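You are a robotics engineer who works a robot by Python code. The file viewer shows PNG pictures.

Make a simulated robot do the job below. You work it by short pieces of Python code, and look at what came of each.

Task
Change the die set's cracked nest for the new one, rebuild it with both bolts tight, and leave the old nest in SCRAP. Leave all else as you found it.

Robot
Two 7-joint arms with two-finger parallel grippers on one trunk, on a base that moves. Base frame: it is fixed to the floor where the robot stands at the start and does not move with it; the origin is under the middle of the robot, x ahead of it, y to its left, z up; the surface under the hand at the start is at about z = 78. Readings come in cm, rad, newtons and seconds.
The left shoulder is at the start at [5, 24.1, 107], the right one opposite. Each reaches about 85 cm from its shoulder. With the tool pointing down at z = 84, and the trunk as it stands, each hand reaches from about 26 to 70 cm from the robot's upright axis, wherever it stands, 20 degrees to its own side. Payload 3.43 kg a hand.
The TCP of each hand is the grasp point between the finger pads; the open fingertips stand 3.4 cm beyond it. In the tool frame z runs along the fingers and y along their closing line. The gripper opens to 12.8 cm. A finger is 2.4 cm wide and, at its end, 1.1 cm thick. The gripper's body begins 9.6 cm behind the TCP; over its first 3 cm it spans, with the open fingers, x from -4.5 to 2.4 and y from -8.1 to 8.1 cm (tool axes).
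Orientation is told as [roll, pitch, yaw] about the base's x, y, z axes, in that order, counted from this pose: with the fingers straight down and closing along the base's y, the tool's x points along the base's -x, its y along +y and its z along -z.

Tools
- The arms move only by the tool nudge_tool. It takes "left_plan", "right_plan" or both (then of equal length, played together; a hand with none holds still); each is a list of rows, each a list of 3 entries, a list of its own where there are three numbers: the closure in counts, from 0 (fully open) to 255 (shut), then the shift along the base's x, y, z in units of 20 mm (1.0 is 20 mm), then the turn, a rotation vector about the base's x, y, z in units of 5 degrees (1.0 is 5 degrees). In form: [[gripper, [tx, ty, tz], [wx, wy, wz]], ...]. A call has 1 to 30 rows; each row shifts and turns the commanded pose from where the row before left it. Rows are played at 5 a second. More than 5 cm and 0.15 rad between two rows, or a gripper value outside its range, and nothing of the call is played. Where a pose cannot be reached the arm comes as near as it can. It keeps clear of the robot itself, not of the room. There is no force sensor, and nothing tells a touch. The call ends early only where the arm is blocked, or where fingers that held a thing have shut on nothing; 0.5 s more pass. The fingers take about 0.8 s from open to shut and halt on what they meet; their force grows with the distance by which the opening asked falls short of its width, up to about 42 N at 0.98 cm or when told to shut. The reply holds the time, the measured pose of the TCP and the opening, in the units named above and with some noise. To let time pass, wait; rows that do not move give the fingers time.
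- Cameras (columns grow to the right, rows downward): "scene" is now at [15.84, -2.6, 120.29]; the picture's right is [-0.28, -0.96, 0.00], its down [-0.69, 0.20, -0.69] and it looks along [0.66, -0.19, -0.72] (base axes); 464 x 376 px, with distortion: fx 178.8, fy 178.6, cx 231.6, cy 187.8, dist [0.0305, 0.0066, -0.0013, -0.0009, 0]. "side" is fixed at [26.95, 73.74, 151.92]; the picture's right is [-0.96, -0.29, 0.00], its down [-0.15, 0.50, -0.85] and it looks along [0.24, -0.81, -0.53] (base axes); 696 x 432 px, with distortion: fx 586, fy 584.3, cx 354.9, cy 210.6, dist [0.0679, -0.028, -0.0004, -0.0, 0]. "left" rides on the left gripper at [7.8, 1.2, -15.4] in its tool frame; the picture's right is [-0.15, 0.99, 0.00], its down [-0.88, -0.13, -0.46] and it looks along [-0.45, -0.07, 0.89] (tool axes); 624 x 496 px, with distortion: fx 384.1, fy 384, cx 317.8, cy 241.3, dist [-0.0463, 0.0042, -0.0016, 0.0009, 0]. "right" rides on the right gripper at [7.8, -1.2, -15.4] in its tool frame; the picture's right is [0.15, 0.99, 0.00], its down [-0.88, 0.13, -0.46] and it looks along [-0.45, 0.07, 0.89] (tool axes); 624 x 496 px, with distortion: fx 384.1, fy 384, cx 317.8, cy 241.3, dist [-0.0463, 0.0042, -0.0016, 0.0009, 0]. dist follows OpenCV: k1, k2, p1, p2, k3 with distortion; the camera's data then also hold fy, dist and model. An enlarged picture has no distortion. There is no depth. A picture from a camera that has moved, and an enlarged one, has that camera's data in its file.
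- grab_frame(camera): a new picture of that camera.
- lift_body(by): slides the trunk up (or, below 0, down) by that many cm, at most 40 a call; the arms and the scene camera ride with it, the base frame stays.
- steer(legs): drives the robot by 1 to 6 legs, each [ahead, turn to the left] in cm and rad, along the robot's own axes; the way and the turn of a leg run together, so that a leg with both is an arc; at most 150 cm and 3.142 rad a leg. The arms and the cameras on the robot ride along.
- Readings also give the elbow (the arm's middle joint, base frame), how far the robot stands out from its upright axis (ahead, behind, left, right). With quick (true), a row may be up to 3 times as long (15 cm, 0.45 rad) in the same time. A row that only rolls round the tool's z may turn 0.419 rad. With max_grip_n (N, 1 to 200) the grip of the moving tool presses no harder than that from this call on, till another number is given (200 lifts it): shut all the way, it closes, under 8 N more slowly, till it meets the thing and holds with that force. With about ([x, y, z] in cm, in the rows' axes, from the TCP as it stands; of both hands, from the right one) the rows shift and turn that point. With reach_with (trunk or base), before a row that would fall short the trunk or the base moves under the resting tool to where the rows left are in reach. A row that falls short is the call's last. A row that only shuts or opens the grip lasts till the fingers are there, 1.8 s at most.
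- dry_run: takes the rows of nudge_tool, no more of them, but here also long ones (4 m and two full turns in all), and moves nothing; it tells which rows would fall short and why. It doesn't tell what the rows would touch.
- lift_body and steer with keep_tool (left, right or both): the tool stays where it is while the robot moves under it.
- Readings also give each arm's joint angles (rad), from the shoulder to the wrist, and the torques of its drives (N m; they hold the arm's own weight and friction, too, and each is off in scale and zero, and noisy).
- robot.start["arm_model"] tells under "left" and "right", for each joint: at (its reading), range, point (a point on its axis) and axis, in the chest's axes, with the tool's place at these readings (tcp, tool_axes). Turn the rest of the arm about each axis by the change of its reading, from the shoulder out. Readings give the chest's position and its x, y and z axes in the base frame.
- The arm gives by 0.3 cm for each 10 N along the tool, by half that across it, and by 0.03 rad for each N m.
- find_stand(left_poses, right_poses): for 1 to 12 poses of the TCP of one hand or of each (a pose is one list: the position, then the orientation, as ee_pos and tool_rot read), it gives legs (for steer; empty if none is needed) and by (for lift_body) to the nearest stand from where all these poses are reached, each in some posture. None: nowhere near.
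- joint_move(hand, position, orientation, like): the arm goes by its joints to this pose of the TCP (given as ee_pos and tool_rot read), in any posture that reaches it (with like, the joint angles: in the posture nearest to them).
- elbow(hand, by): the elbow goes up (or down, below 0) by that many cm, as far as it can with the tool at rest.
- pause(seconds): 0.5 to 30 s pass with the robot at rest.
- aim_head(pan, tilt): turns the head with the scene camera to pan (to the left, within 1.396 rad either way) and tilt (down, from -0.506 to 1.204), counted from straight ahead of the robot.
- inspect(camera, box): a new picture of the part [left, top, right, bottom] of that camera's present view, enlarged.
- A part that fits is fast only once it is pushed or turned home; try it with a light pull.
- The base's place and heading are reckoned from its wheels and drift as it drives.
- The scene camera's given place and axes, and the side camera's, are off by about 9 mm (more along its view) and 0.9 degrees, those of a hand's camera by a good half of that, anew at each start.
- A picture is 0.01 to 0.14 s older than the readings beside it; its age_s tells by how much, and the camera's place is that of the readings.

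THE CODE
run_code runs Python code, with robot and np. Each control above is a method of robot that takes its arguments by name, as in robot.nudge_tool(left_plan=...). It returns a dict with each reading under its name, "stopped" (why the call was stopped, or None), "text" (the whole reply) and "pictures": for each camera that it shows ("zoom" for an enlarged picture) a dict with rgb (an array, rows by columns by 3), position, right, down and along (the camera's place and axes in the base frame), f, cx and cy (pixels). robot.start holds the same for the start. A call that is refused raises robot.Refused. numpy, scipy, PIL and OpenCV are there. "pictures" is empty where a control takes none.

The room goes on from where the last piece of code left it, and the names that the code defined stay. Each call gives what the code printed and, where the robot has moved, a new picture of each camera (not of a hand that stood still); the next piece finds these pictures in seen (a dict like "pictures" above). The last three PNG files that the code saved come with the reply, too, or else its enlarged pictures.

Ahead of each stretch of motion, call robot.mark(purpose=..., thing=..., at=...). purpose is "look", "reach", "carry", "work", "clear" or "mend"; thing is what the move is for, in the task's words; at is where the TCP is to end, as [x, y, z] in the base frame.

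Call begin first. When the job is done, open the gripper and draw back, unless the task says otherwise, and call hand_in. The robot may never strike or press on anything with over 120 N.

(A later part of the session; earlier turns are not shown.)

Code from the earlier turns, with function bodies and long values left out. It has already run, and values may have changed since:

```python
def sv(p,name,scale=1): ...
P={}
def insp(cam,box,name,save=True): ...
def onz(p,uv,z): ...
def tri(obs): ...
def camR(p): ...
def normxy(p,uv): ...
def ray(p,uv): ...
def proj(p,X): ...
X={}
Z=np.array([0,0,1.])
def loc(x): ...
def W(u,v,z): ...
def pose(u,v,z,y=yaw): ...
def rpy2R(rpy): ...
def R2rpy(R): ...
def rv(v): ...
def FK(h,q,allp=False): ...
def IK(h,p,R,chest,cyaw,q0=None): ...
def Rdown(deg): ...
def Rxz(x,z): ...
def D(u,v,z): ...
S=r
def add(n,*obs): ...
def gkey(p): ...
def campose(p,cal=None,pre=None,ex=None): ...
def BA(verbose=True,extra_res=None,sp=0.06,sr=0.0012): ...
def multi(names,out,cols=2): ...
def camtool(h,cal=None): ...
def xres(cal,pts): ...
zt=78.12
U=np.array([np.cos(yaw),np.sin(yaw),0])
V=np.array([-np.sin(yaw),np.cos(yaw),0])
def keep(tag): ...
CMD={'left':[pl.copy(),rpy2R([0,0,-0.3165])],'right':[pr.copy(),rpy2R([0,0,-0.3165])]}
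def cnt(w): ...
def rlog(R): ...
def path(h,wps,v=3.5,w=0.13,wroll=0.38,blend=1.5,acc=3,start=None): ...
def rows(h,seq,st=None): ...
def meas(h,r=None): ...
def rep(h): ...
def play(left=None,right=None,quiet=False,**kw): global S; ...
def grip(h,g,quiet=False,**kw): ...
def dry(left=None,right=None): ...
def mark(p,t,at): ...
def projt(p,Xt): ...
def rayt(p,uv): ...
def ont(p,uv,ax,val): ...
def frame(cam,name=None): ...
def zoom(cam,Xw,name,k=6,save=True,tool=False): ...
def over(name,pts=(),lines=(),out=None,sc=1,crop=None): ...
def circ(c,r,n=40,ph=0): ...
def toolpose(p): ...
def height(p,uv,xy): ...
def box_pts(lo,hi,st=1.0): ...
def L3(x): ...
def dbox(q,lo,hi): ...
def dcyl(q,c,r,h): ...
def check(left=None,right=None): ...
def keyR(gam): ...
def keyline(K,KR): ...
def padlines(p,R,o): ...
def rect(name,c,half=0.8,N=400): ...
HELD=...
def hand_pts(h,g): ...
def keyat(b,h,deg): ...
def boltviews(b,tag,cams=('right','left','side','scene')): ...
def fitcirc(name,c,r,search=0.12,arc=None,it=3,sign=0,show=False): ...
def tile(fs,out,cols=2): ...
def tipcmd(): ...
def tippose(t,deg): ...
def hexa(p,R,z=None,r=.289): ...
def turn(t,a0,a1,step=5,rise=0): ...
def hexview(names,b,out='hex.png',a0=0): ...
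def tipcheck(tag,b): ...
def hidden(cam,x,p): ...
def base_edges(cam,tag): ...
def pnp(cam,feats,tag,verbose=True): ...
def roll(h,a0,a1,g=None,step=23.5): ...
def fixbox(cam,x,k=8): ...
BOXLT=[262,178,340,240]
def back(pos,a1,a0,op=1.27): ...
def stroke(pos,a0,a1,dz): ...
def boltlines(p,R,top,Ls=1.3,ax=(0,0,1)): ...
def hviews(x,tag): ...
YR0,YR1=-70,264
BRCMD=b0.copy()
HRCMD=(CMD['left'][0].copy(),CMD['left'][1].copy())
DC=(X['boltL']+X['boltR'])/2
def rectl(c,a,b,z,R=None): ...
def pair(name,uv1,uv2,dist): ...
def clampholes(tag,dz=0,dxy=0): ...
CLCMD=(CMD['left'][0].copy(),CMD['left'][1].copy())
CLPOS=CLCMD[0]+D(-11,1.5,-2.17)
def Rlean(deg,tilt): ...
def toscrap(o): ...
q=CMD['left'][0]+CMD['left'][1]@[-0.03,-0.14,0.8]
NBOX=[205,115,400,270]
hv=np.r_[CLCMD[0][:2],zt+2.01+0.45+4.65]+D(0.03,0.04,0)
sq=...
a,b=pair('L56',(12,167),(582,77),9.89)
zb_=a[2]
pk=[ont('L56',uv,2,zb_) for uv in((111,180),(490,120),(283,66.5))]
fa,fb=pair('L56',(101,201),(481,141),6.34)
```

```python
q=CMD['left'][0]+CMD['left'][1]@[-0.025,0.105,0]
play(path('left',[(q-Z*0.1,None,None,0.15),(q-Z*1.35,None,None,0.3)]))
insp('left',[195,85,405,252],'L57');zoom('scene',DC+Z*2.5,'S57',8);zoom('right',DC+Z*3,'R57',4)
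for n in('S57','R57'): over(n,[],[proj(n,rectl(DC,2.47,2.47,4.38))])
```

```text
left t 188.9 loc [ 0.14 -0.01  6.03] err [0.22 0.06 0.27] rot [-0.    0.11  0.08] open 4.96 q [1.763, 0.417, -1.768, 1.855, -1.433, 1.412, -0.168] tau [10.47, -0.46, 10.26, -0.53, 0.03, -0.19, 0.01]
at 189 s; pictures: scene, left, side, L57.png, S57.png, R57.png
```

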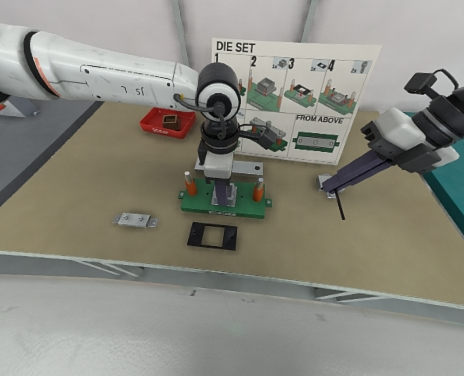

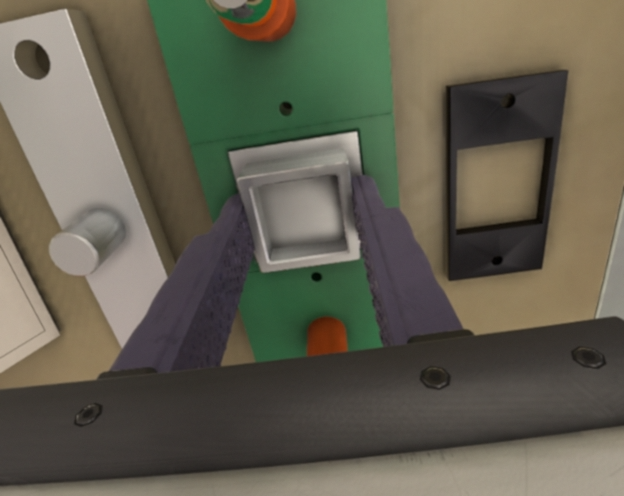

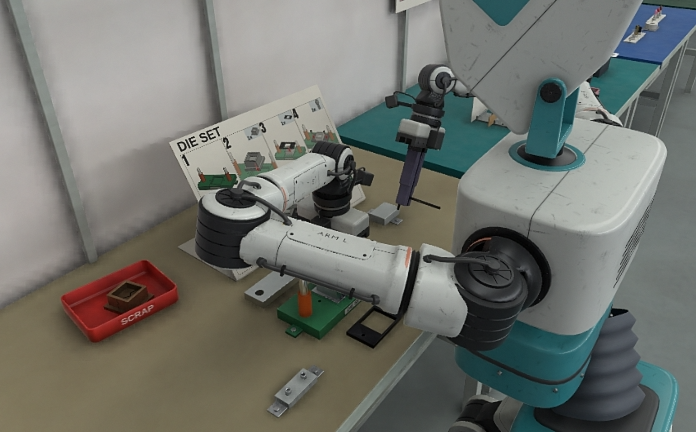

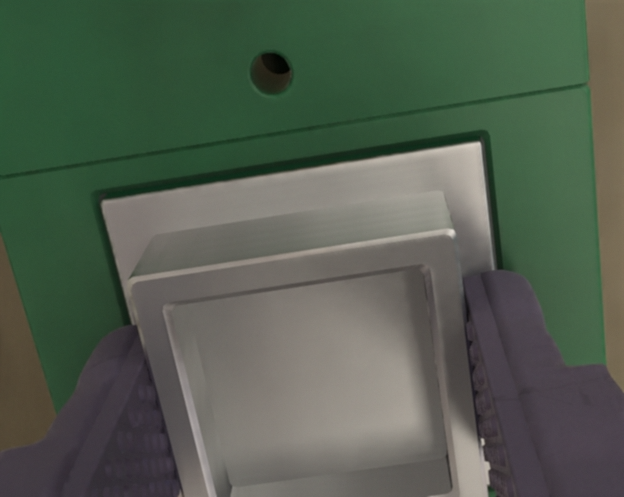

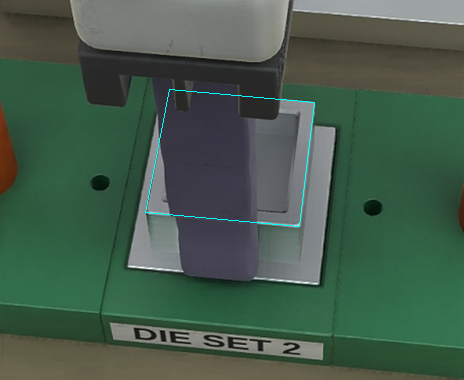

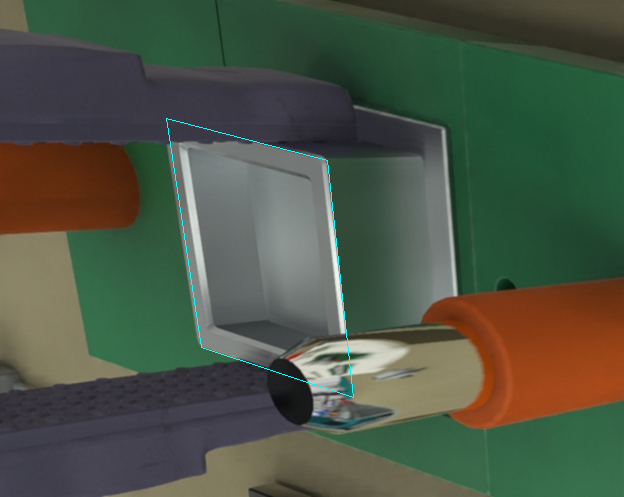

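```python
q=CMD['left'][0].copy()
mark('work','new nest',q-Z*.35)
play([(q-Z*.18,Rdown(90),255),(q-Z*.35,Rdown(90),255)])
zoom('right',DC+Z*3,'R58',4,False);over('R58',[],[proj('R58',rectl(DC,2.47,2.47,4.38))])
HELD.pop('left')
mark('clear','new nest',q+Z*.1)
play([(q+Z*.1,Rdown(90),255),(q+Z*.1,Rdown(90),cnt(6.7))])
sq=path('left',[(q+Z*3.6,None,None,1.5),(q+Z*3.8-U*8+V,None,None,3),(CLPOS+Z*3.2,None,None,2.5),(CLPOS+Z*1,None,None,1.5),(CLPOS+Z*0.05,None,None,0.6)]);check(sq)
mark('reach','clamp plate',CLPOS);play(sq)
a,b=clampholes('59',-2.17,D(-11,1.5,0));zoom('left',CLPOS-Z*2.9,'L59',1.8);
```

```text
left t 189.6 loc [ 0.14 -0.01  6.03] err [0.22 0.06 0.62] rot [-0.    0.23  0.08] open 4.96 q [1.761, 0.415, -1.768, 1.854, -1.433, 1.412, -0.169] tau [7.7, -0.94, 6.26, -0.44, -0.16, -0.61, -0.06]
left t 190.5 loc [0.08 0.1  5.74] err [ 0.16  0.18 -0.12] rot [-0.    0.23  0.08] open 6.7 q [1.759, 0.417, -1.768, 1.857, -1.433, 1.41, -0.166] tau [10.27, 0.16, 9.13, -0.29, -0.02, -0.05, 0.0]
clear 12 {'lf-table': (0.11, 11), 'lf-base': (0.89, 0), 'lf-nest': (0.79, 1), 'hands': (10.65, 0)}
left t 193.2 loc [-10.93   1.53   3.56] err [0.08 0.17 0.05] rot [-0.    0.23  0.08] open 6.7 q [1.763, 0.471, -1.813, 2.262, -1.532, 1.344, 0.187] tau [8.27, 0.33, 7.57, 0.18, -0.04, -0.07, -0.05]
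chR 0.306 0.6805555555555556; chL 0.34 0.7083333333333334; centre [ 0.005 -0.014  2.897] angle 0.5901314040952234
at 193 s; pictures: scene, left, side, R58.png, L59.png
```

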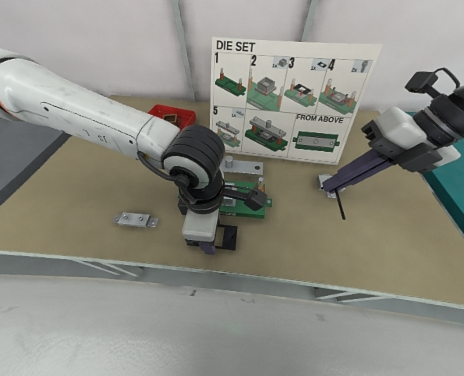

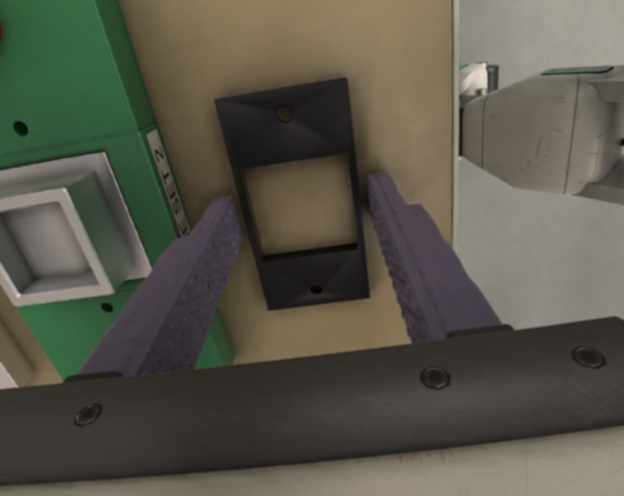

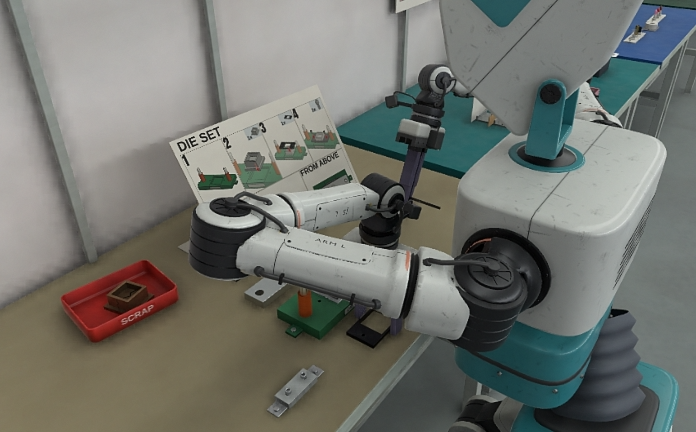

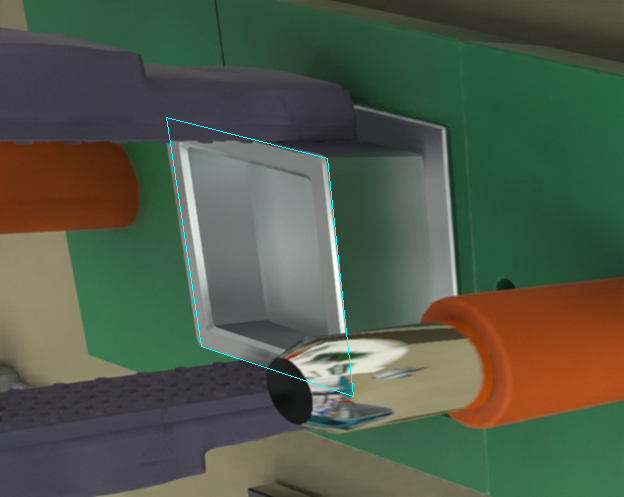

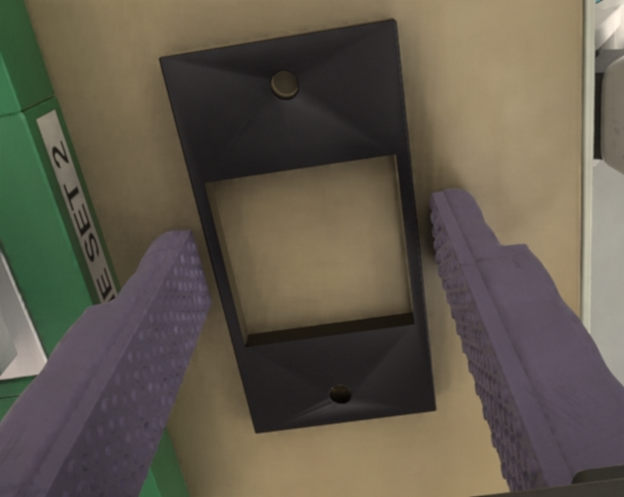

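```python
grip('left',255);assert 5.6<S['left_opening']<6.1
hv=CLCMD[0]+Z*2.7+D(-0.03,0.04,0)
mark('carry','clamp plate',CLCMD[0])
play(path('left',[(CLPOS+Z*1.2,None,None,0.8),(CLPOS+Z*4.5,None,None,2),(hv+D(-7,0,0.7),None,None,2),(hv+Z*.6,None,None,2.2),(hv,None,None,0.4)]))
a,b=clampholes('60',2.7);insp('left',[205,130,400,285],'L60');zoom('scene',DC+Z*4.5,'S60',8);zoom('right',DC+Z*4.5,'R60',4);
```

```text
left t 194.4 loc [-10.92   1.55   3.56] err [0.09 0.18 0.05] rot [-0.    0.23  0.08] open 5.83 q [1.763, 0.473, -1.813, 2.26, -1.532, 1.344, 0.185] tau [8.46, 0.25, 7.87, 0.12, -0.06, -0.2, -0.02]
left t 197.1 loc [ 0.23 -0.03  8.29] err [ 0.27  0.06 -0.04] rot [ 0.11 -0.   -0.03] open 5.83 q [1.801, 0.417, -1.731, 1.848, -1.386, 1.454, -0.176] tau [10.79, 0.48, 10.3, -0.76, 0.03, -0.06, -0.04]
chR 0.35 0.7222222222222222; chL 0.348 0.7083333333333334; centre [-0.042 -0.026  2.988] angle 0.23066737015178676
at 197 s; pictures: scene, left, side, L60.png, S60.png, R60.png
```

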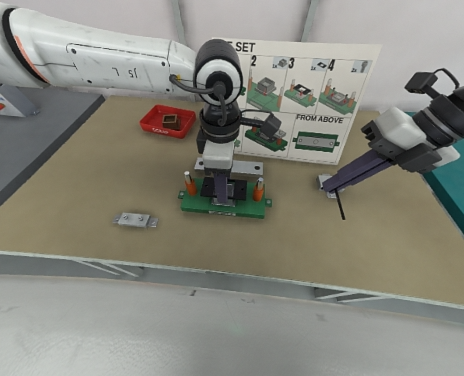

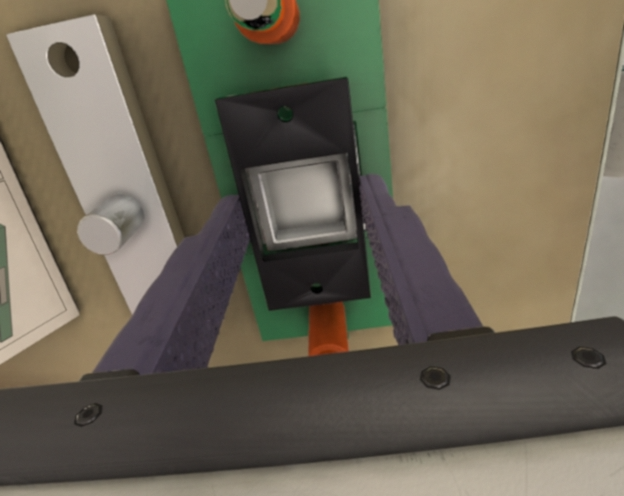

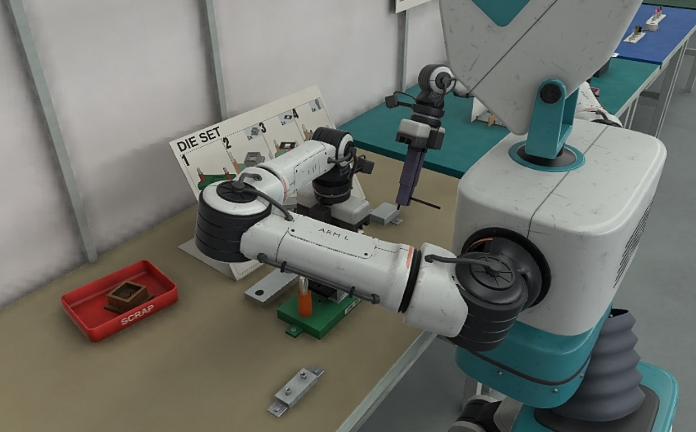

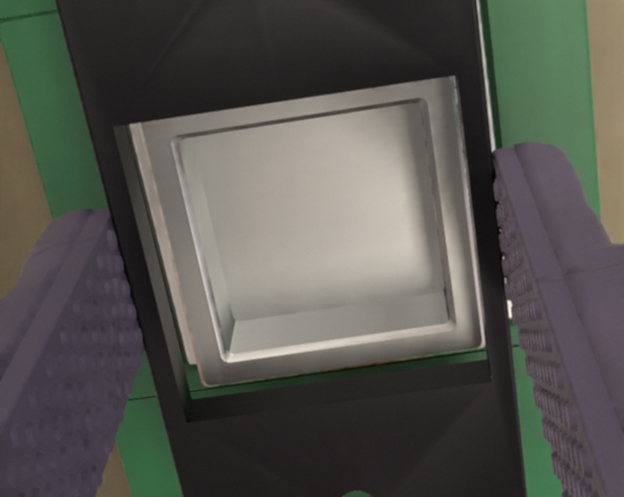

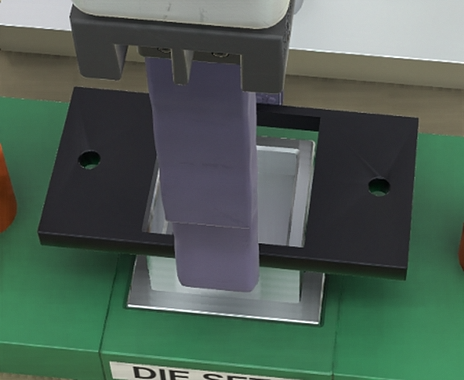

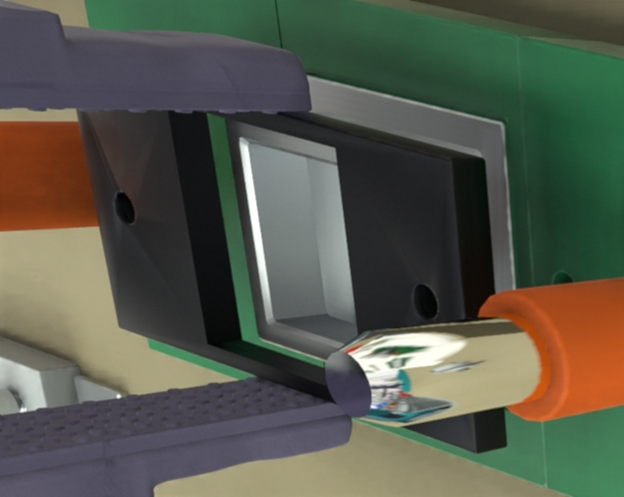

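```python
a_,b_=pair('L60',(203,388),(487,347),4.95);print(a_,b_)
for z in(4.0,4.1):
    I=np.array([ont('L60',uv,2,z) for uv in((171,138),(425,97),(456,331),(223,365))]);print(z,I.mean(0),I[:,:2].ravel())
Wn=np.array([ont('L60',uv,2,2.97) for uv in((113,127),(456,75),(492,380),(188,422))]);print(Wn.mean(0),Wn[:,:2].ravel())
print([loc(onz(P['S60'],uv,zt+5.5)) for uv in((89,159),(379,186))])
```

```text
[-2.482 -2.398  3.906] [-2.455  2.552  3.906]
4.0 [-0.089  0.042  4.   ] [ 1.935 -1.975  1.969  2.062 -2.118  2.066 -2.142 -1.984]
4.1 [-0.128  0.033  4.1  ] [ 1.907 -1.995  1.942  2.064 -2.168  2.068 -2.192 -2.004]
[-0.04  -0.024  2.97 ] [ 2.517 -2.582  2.506  2.531 -2.591  2.527 -2.593 -2.574]
[array([0.18, 4.62, 5.5 ]), array([ 0.11, -4.77,  5.5 ])]
at 197 s; pictures: none, as the robot has not moved
```

```python
q=CMD['left'][0]+CMD['left'][1]@[-0.01,0.08,0];R_=Rdown(90.35)
play(path('left',[(q-Z*0.08,R_,None,0.12),(q-Z*0.8,None,None,0.3),(q-Z*2.55,None,None,0.5)]))
a,b=clampholes('61',0.1)
zoom('scene',DC+Z*3,'S61',8);zoom('right',DC+Z*3,'R61',4)
for n in('S61','R61'): over(n,[],[proj(n,rectl(DC,2.88,5.79,2.83))])
for k in('chL','chR'): print(loc(fitcirc('S61',X[k]+Z*.05,.34)[0]),loc(X[k]))
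multi(['left48chR','left48chL','left61chR','left61chL'],'a.png')
```

```text
left t 199.2 loc [ 0.03 -0.01  5.67] err [ 0.15  0.08 -0.11] rot [ 0.17 -0.06  0.13] open 5.83 q [1.756, 0.414, -1.765, 1.859, -1.442, 1.412, -0.154] tau [10.54, 0.26, 10.23, -0.59, 0.1, -0.04, -0.03]
chR 0.341 0.7083333333333334; chL 0.337 0.7916666666666666; centre [-0.04  -0.029  2.967] angle 0.22789700174538632
[-0.01  4.63  2.88] [0.07 4.68 2.83]
[ 0.01 -4.74  2.88] [ 0.05 -4.71  2.83]
at 199 s; pictures: scene, left, side, S61.png, R61.png, a.png
```

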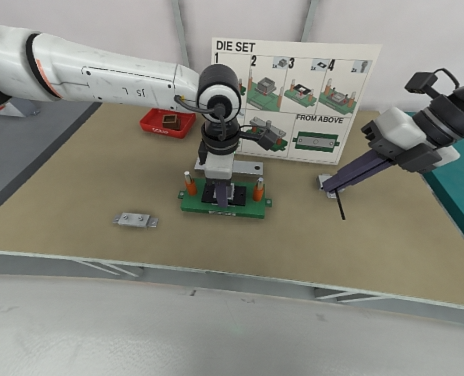

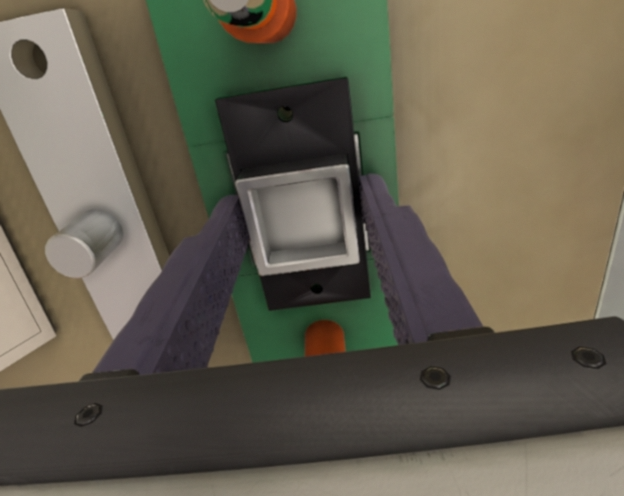

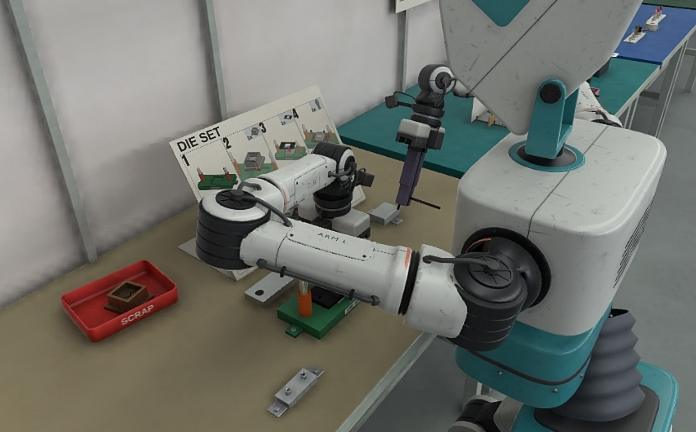

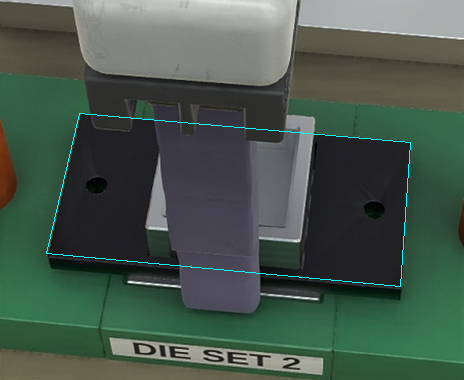

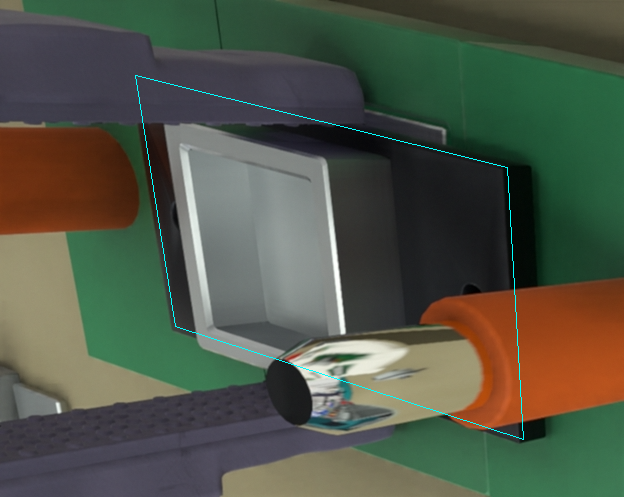

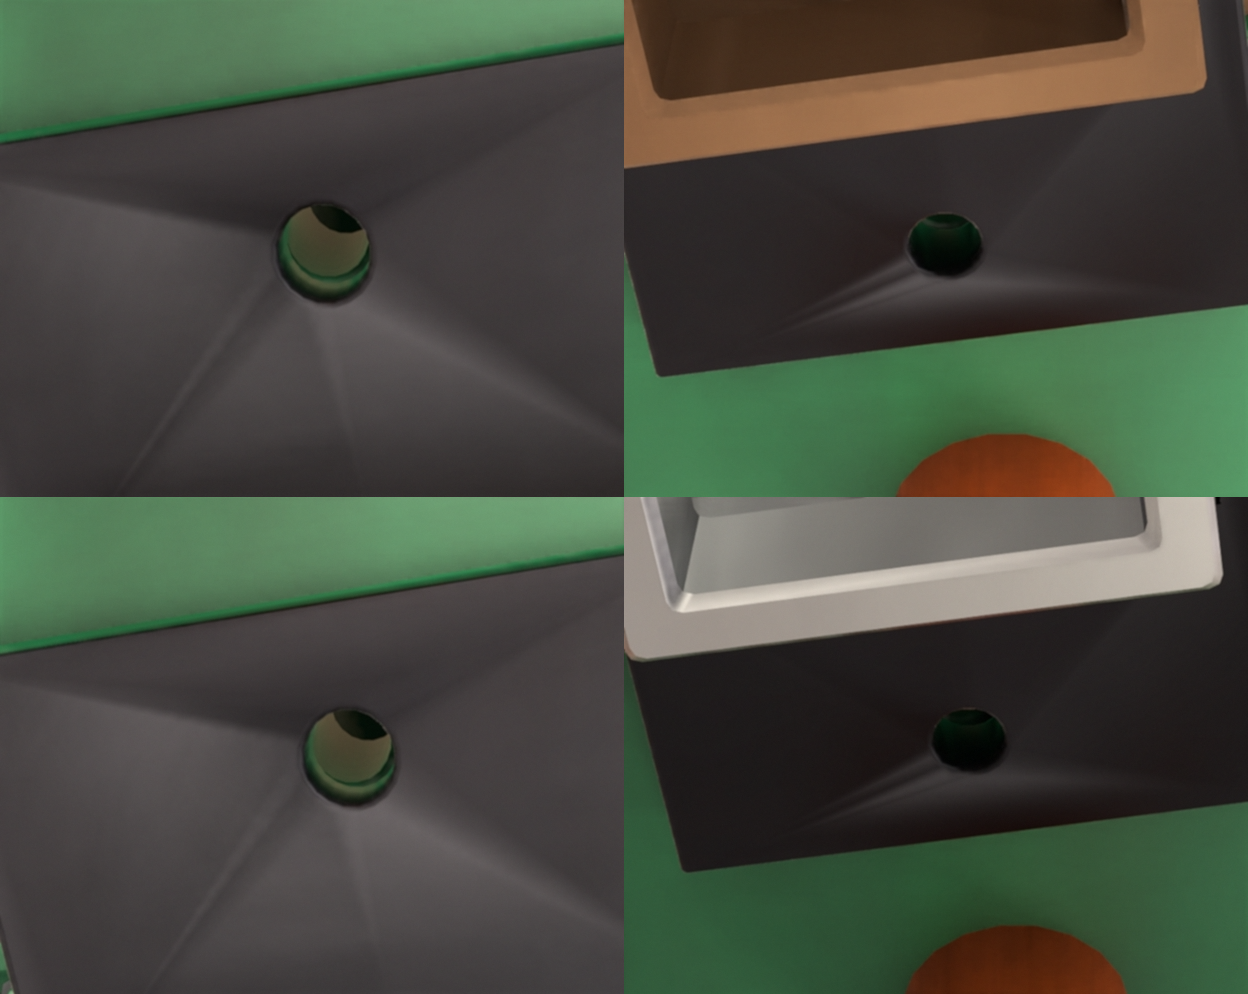

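```python
q=CMD['left'][0]+U*0.015;R_=CMD['left'][1]
play([(q-Z*.2,R_,255),(q-Z*.4,R_,255)])
mark('clear','clamp plate',q)
play([(q-Z*.05,R_,255),(q-Z*.05,R_,cnt(6.7))])
a,b=clampholes('62',0);zoom('scene',DC+Z*3,'S62',8,False)
for k in('chL','chR'): print(loc(fitcirc('S62',X[k],.34)[0]),loc(X[k]))
multi(['left48chR','left48chL','left62chR','left62chL'],'a.png')
hq=HRCMD[0]+HRCMD[1]@[-0.05,0,0]
sq=path('left',[(q+Z*3.4,None,None,1.5),(W(-7.5,3,10),Rdown(98),cnt(4)),(W(-8.8,14,9),Rdown(118),cnt(2)),(hq+Z*2,HRCMD[1],cnt(1.7),2.5),(hq,None,None,0.8)]);check(sq)
```

```text
left t 199.8 loc [ 0.04 -0.01  5.65] err [0.15 0.07 0.27] rot [0.11 0.23 0.07] open 5.83 q [1.752, 0.415, -1.765, 1.854, -1.438, 1.414, -0.157] tau [8.25, -1.01, 6.68, -0.45, -0.16, -0.32, -0.02]
left t 200.7 loc [-0.05  0.1   5.66] err [ 0.05  0.19 -0.07] rot [0.11 0.23 0.07] open 6.66 q [1.754, 0.419, -1.765, 1.857, -1.438, 1.414, -0.157] tau [10.43, 0.3, 9.15, -0.29, 0.01, -0.05, 0.0]
chR 0.343 0.7083333333333334; chL 0.34 0.8472222222222222; centre [ 0.01  -0.031  2.957] angle 0.250195323812296
[-0.02  4.7   2.83] [0.07 4.68 2.83]
[ 0.01 -4.67  2.83] [ 0.05 -4.71  2.83]
clear 15 {'lf-table': (1.53, 14), 'lf-base': (0.77, 0), 'lf-nest': (0.76, 1), 'hands': (10.63, 0)}
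at 201 s; pictures: scene, left, side, a.png
```

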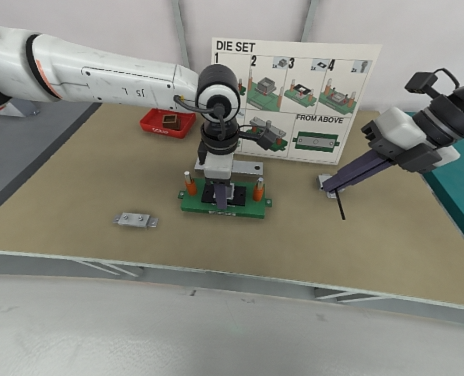

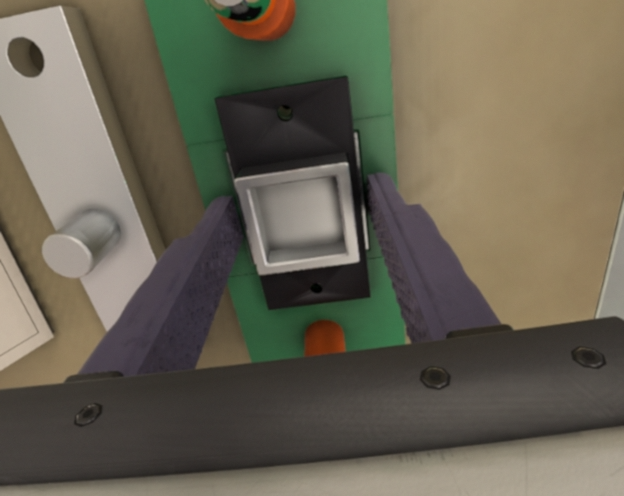

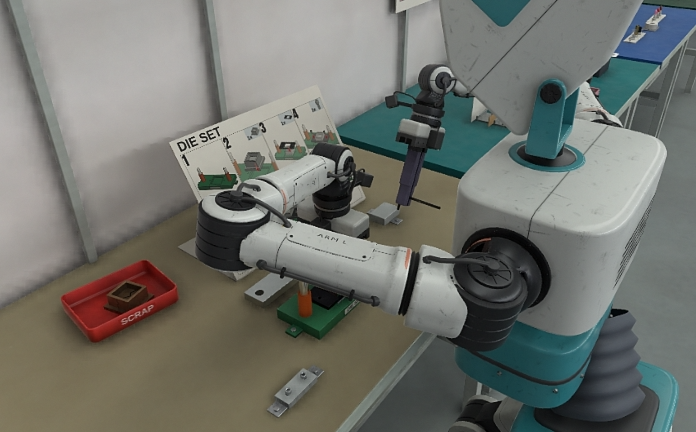

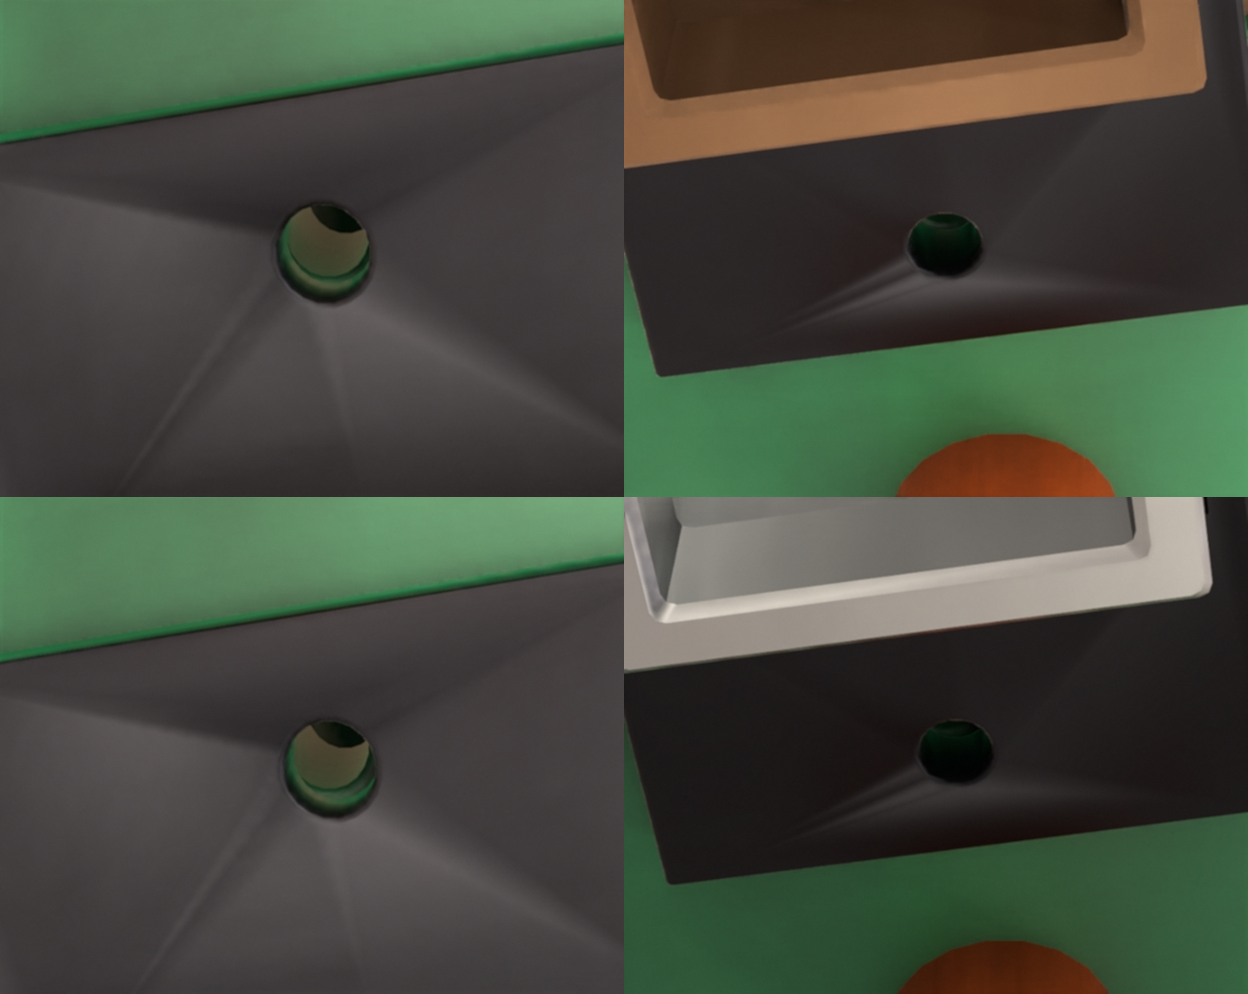

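```python
mark('reach','right bolt',hq);play(sq)
hviews(X['holeR']+Z*.5,'63')
```

```text
left t 204.0 loc [-8.7  20.11  4.86] err [ 0.15  0.25 -0.07] rot [-0.    0.21  0.09] open 1.8 q [1.822, 1.206, -1.861, 2.367, -1.543, 1.47, 0.182] tau [6.2, -1.84, 7.5, 0.07, -0.01, -0.05, 0.01]
at 204 s; pictures: scene, left, side, hv.png
```

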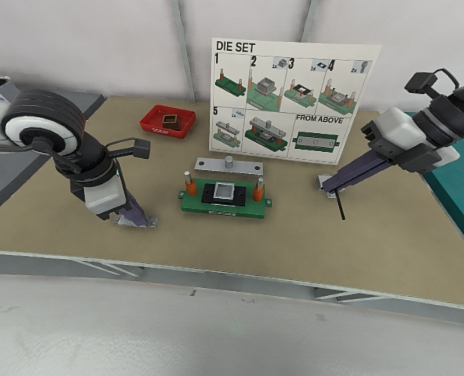

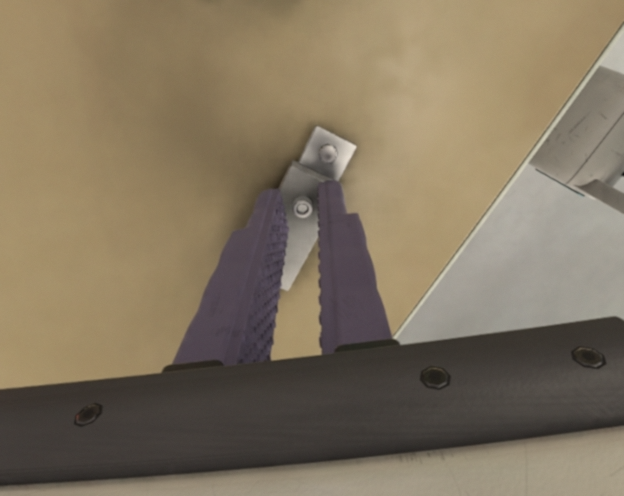

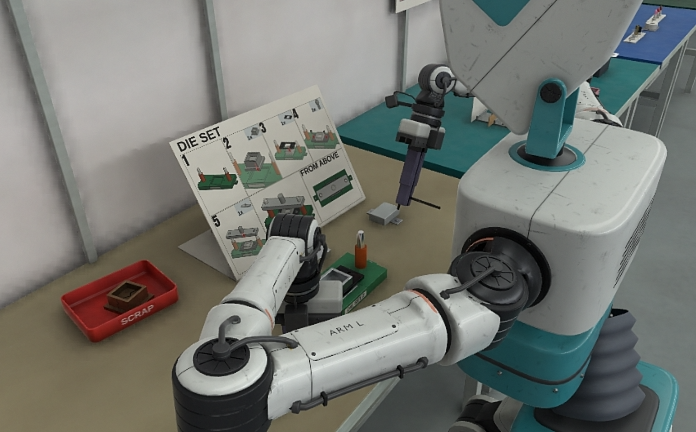

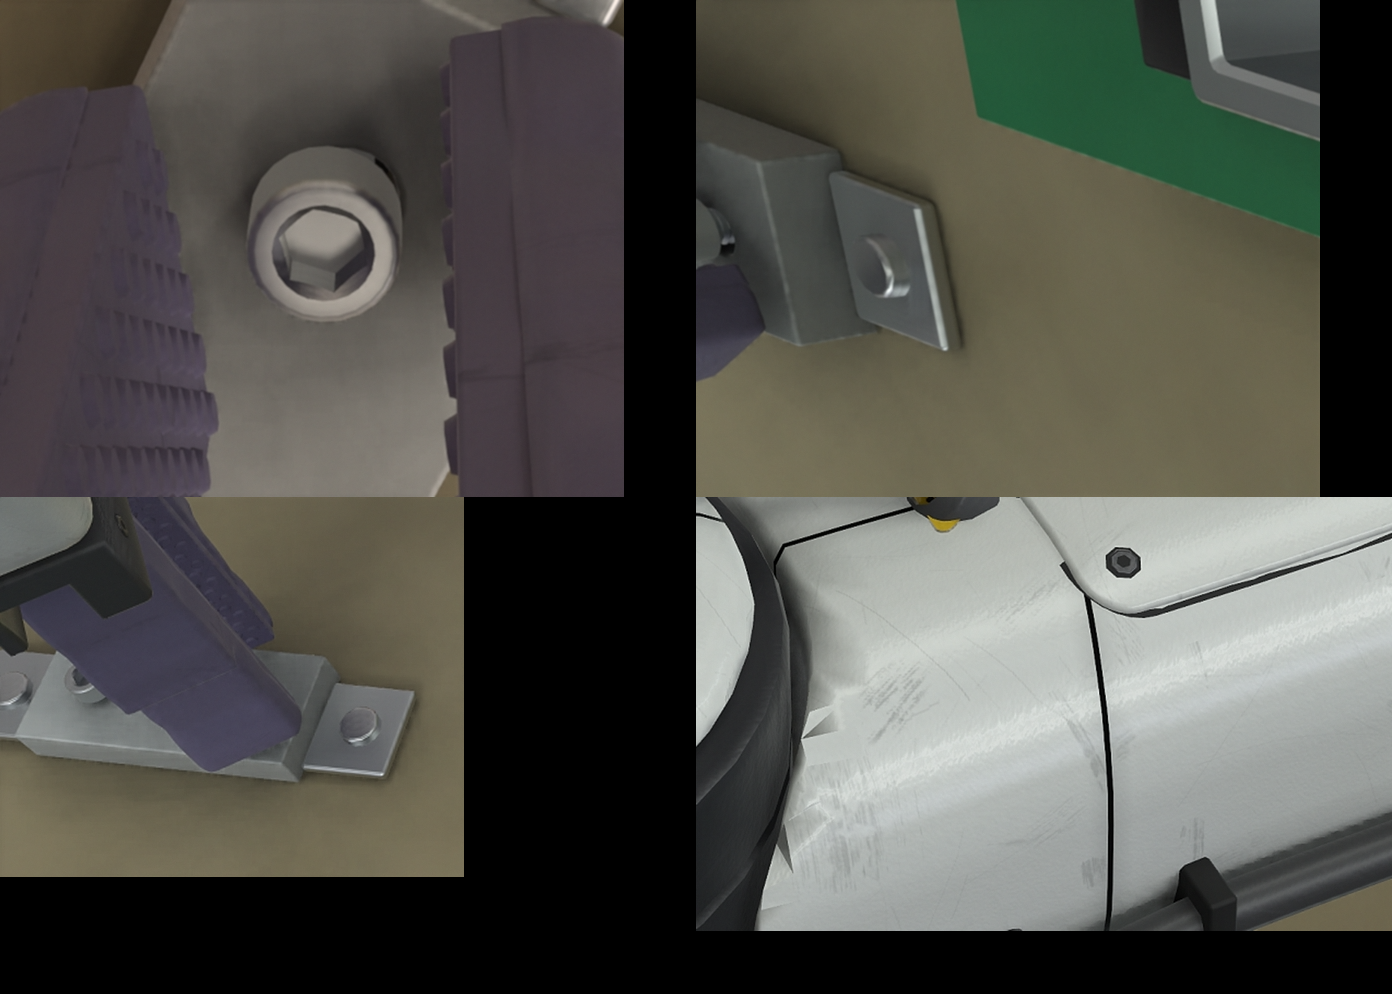

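```python
grip('left',255);assert 0.7<S['left_opening']<1.05
insp('left',BOXLT,'l64',False)
HELD['left']=box_pts([-.3,-.3,3.4],[.3,.3,5],.4);c0=CMD['left'][0]
hv=np.r_[BRCMD[:2],zt+2.83+0.4+5.0]
sq=path('left',[(c0+Z*1.5,None,None,0.7),(c0+Z*4.5-V*3,Rdown(145),None),(W(-6,2,11.3),Rdown(220),None),(hv+Z*2.9-U*.8,Rdown(260),None),(hv+Z*1.2,Rdown(YR1),None,1.5),(hv,None,None,0.6)],w=0.145);check(sq[2:])
mark('carry','right bolt',hv-Z*1.4);play(sq)
p,R,ob=pnp('left',[],'65');print('hole in tool',R.T@(X['chR']-p));hviews(X['chR'],'65')
```

```text
left t 204.8 loc [-8.7  20.11  4.86] err [ 0.15  0.25 -0.07] rot [-0.    0.21  0.09] open 0.78 q [1.822, 1.206, -1.861, 2.367, -1.543, 1.47, 0.182] tau [6.33, -1.46, 7.43, 0.02, 0.02, -0.01, -0.04]
clear 22 {'lf-table': (1.55, 0), 'hands': (12.21, 16), 'lf-nest': (1.04, 21), 'lf-pins': (1.54, 18), 'lf-base': (1.18, 21)}
left t 210.1 loc [ 0.16 -4.61  8.19] err [ 0.11  0.13 -0.04] rot [-0.12 -0.04 -0.07] open 0.77 q [1.948, 0.239, -1.902, 1.752, -1.239, 1.283, 2.862] tau [10.11, 0.37, 8.93, -1.47, 0.08, 0.11, -0.05]
pnp left [ 0.04 -4.54  8.17] vs cmd [-0.002  0.205 -0.065] [-0.06 -0.03 -0.08] {} edges 16 0.0
hole in tool [-0.159  0.016  5.33 ]
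at 210 s; pictures: scene, left, side, hv.png
```

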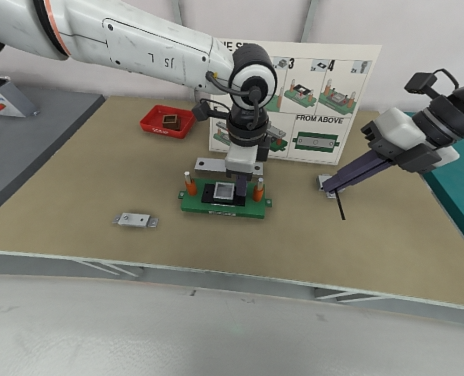

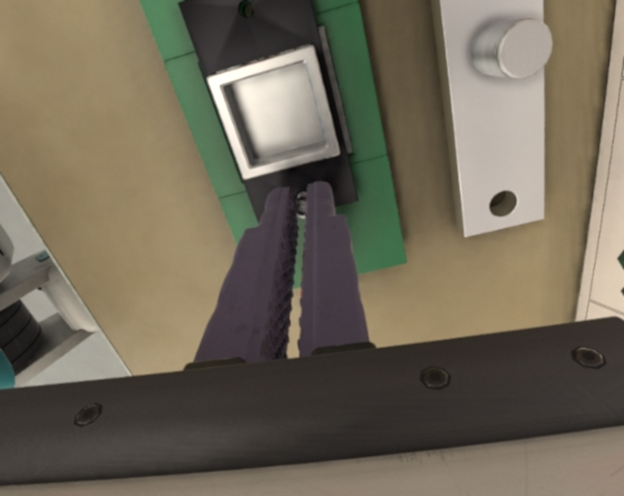

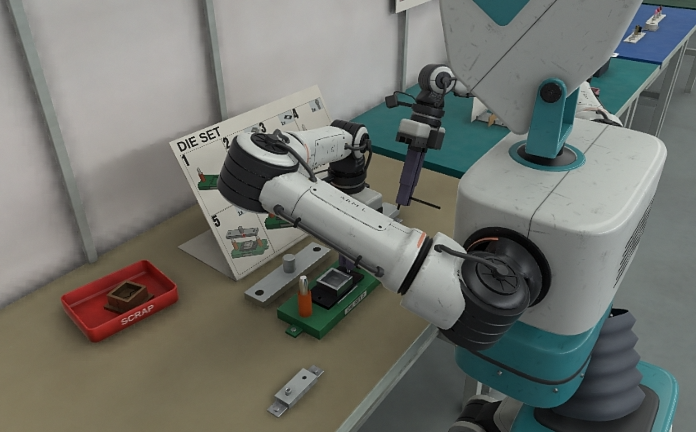

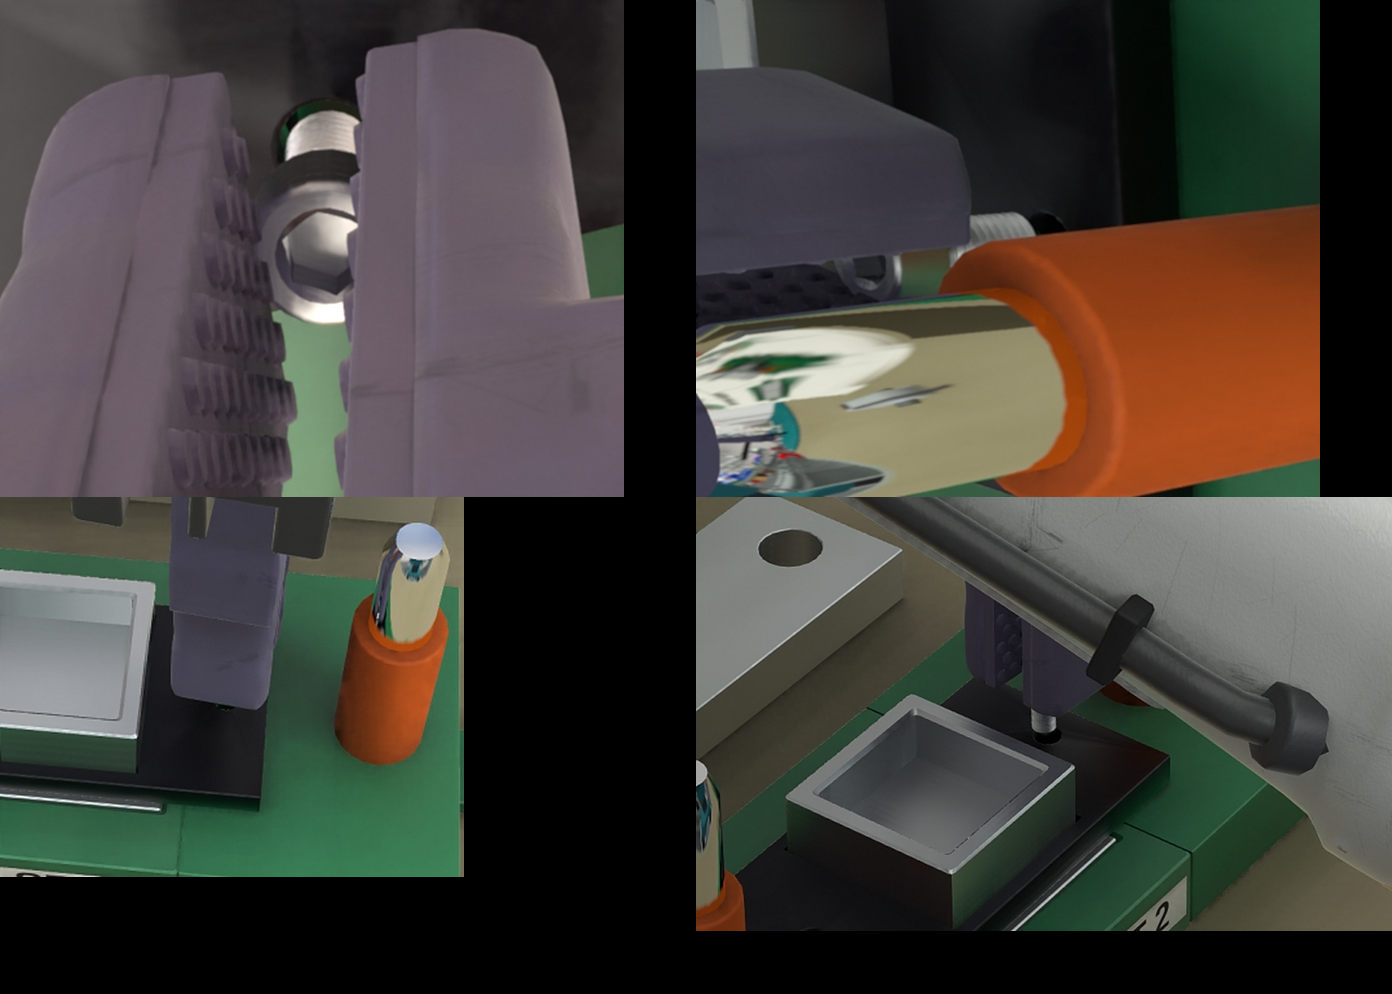

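```python
hc=ont('l65',(322,142),2,5.33);tp=ont('l65',(324,148),2,4.85);print(hc,tp)
q=CMD['left'][0]+CMD['left'][1]@[-0.15,0.0,0]
play(path('left',[(q-Z*0.1,None,None,0.2),(q-Z*1.5,None,None,0.3)]))
p,R,ob=pnp('left',[],'66');print('hole in tool',R.T@(X['chR']-p));hviews(X['chR'],'66')
```

```text
[-0.087 -0.115  5.33 ] [ 0.041 -0.065  4.85 ]
left t 211.9 loc [-0.02 -4.58  6.96] err [-0.05  0.32  0.23] rot [-0.06  0.01 -0.13] open 0.77 q [1.929, 0.23, -1.918, 1.754, -1.262, 1.262, 2.871] tau [8.22, 0.0, 6.29, -1.06, -0.18, -0.47, -0.02]
pnp left [ 0.03 -4.64  7.03] vs cmd [-0.003  0.25   0.304] [-0.05 -0.04 -0.1 ] {} edges 16 0.2
hole in tool [-0.055  0.022  4.199]
at 212 s; pictures: scene, left, side, hv.png
```

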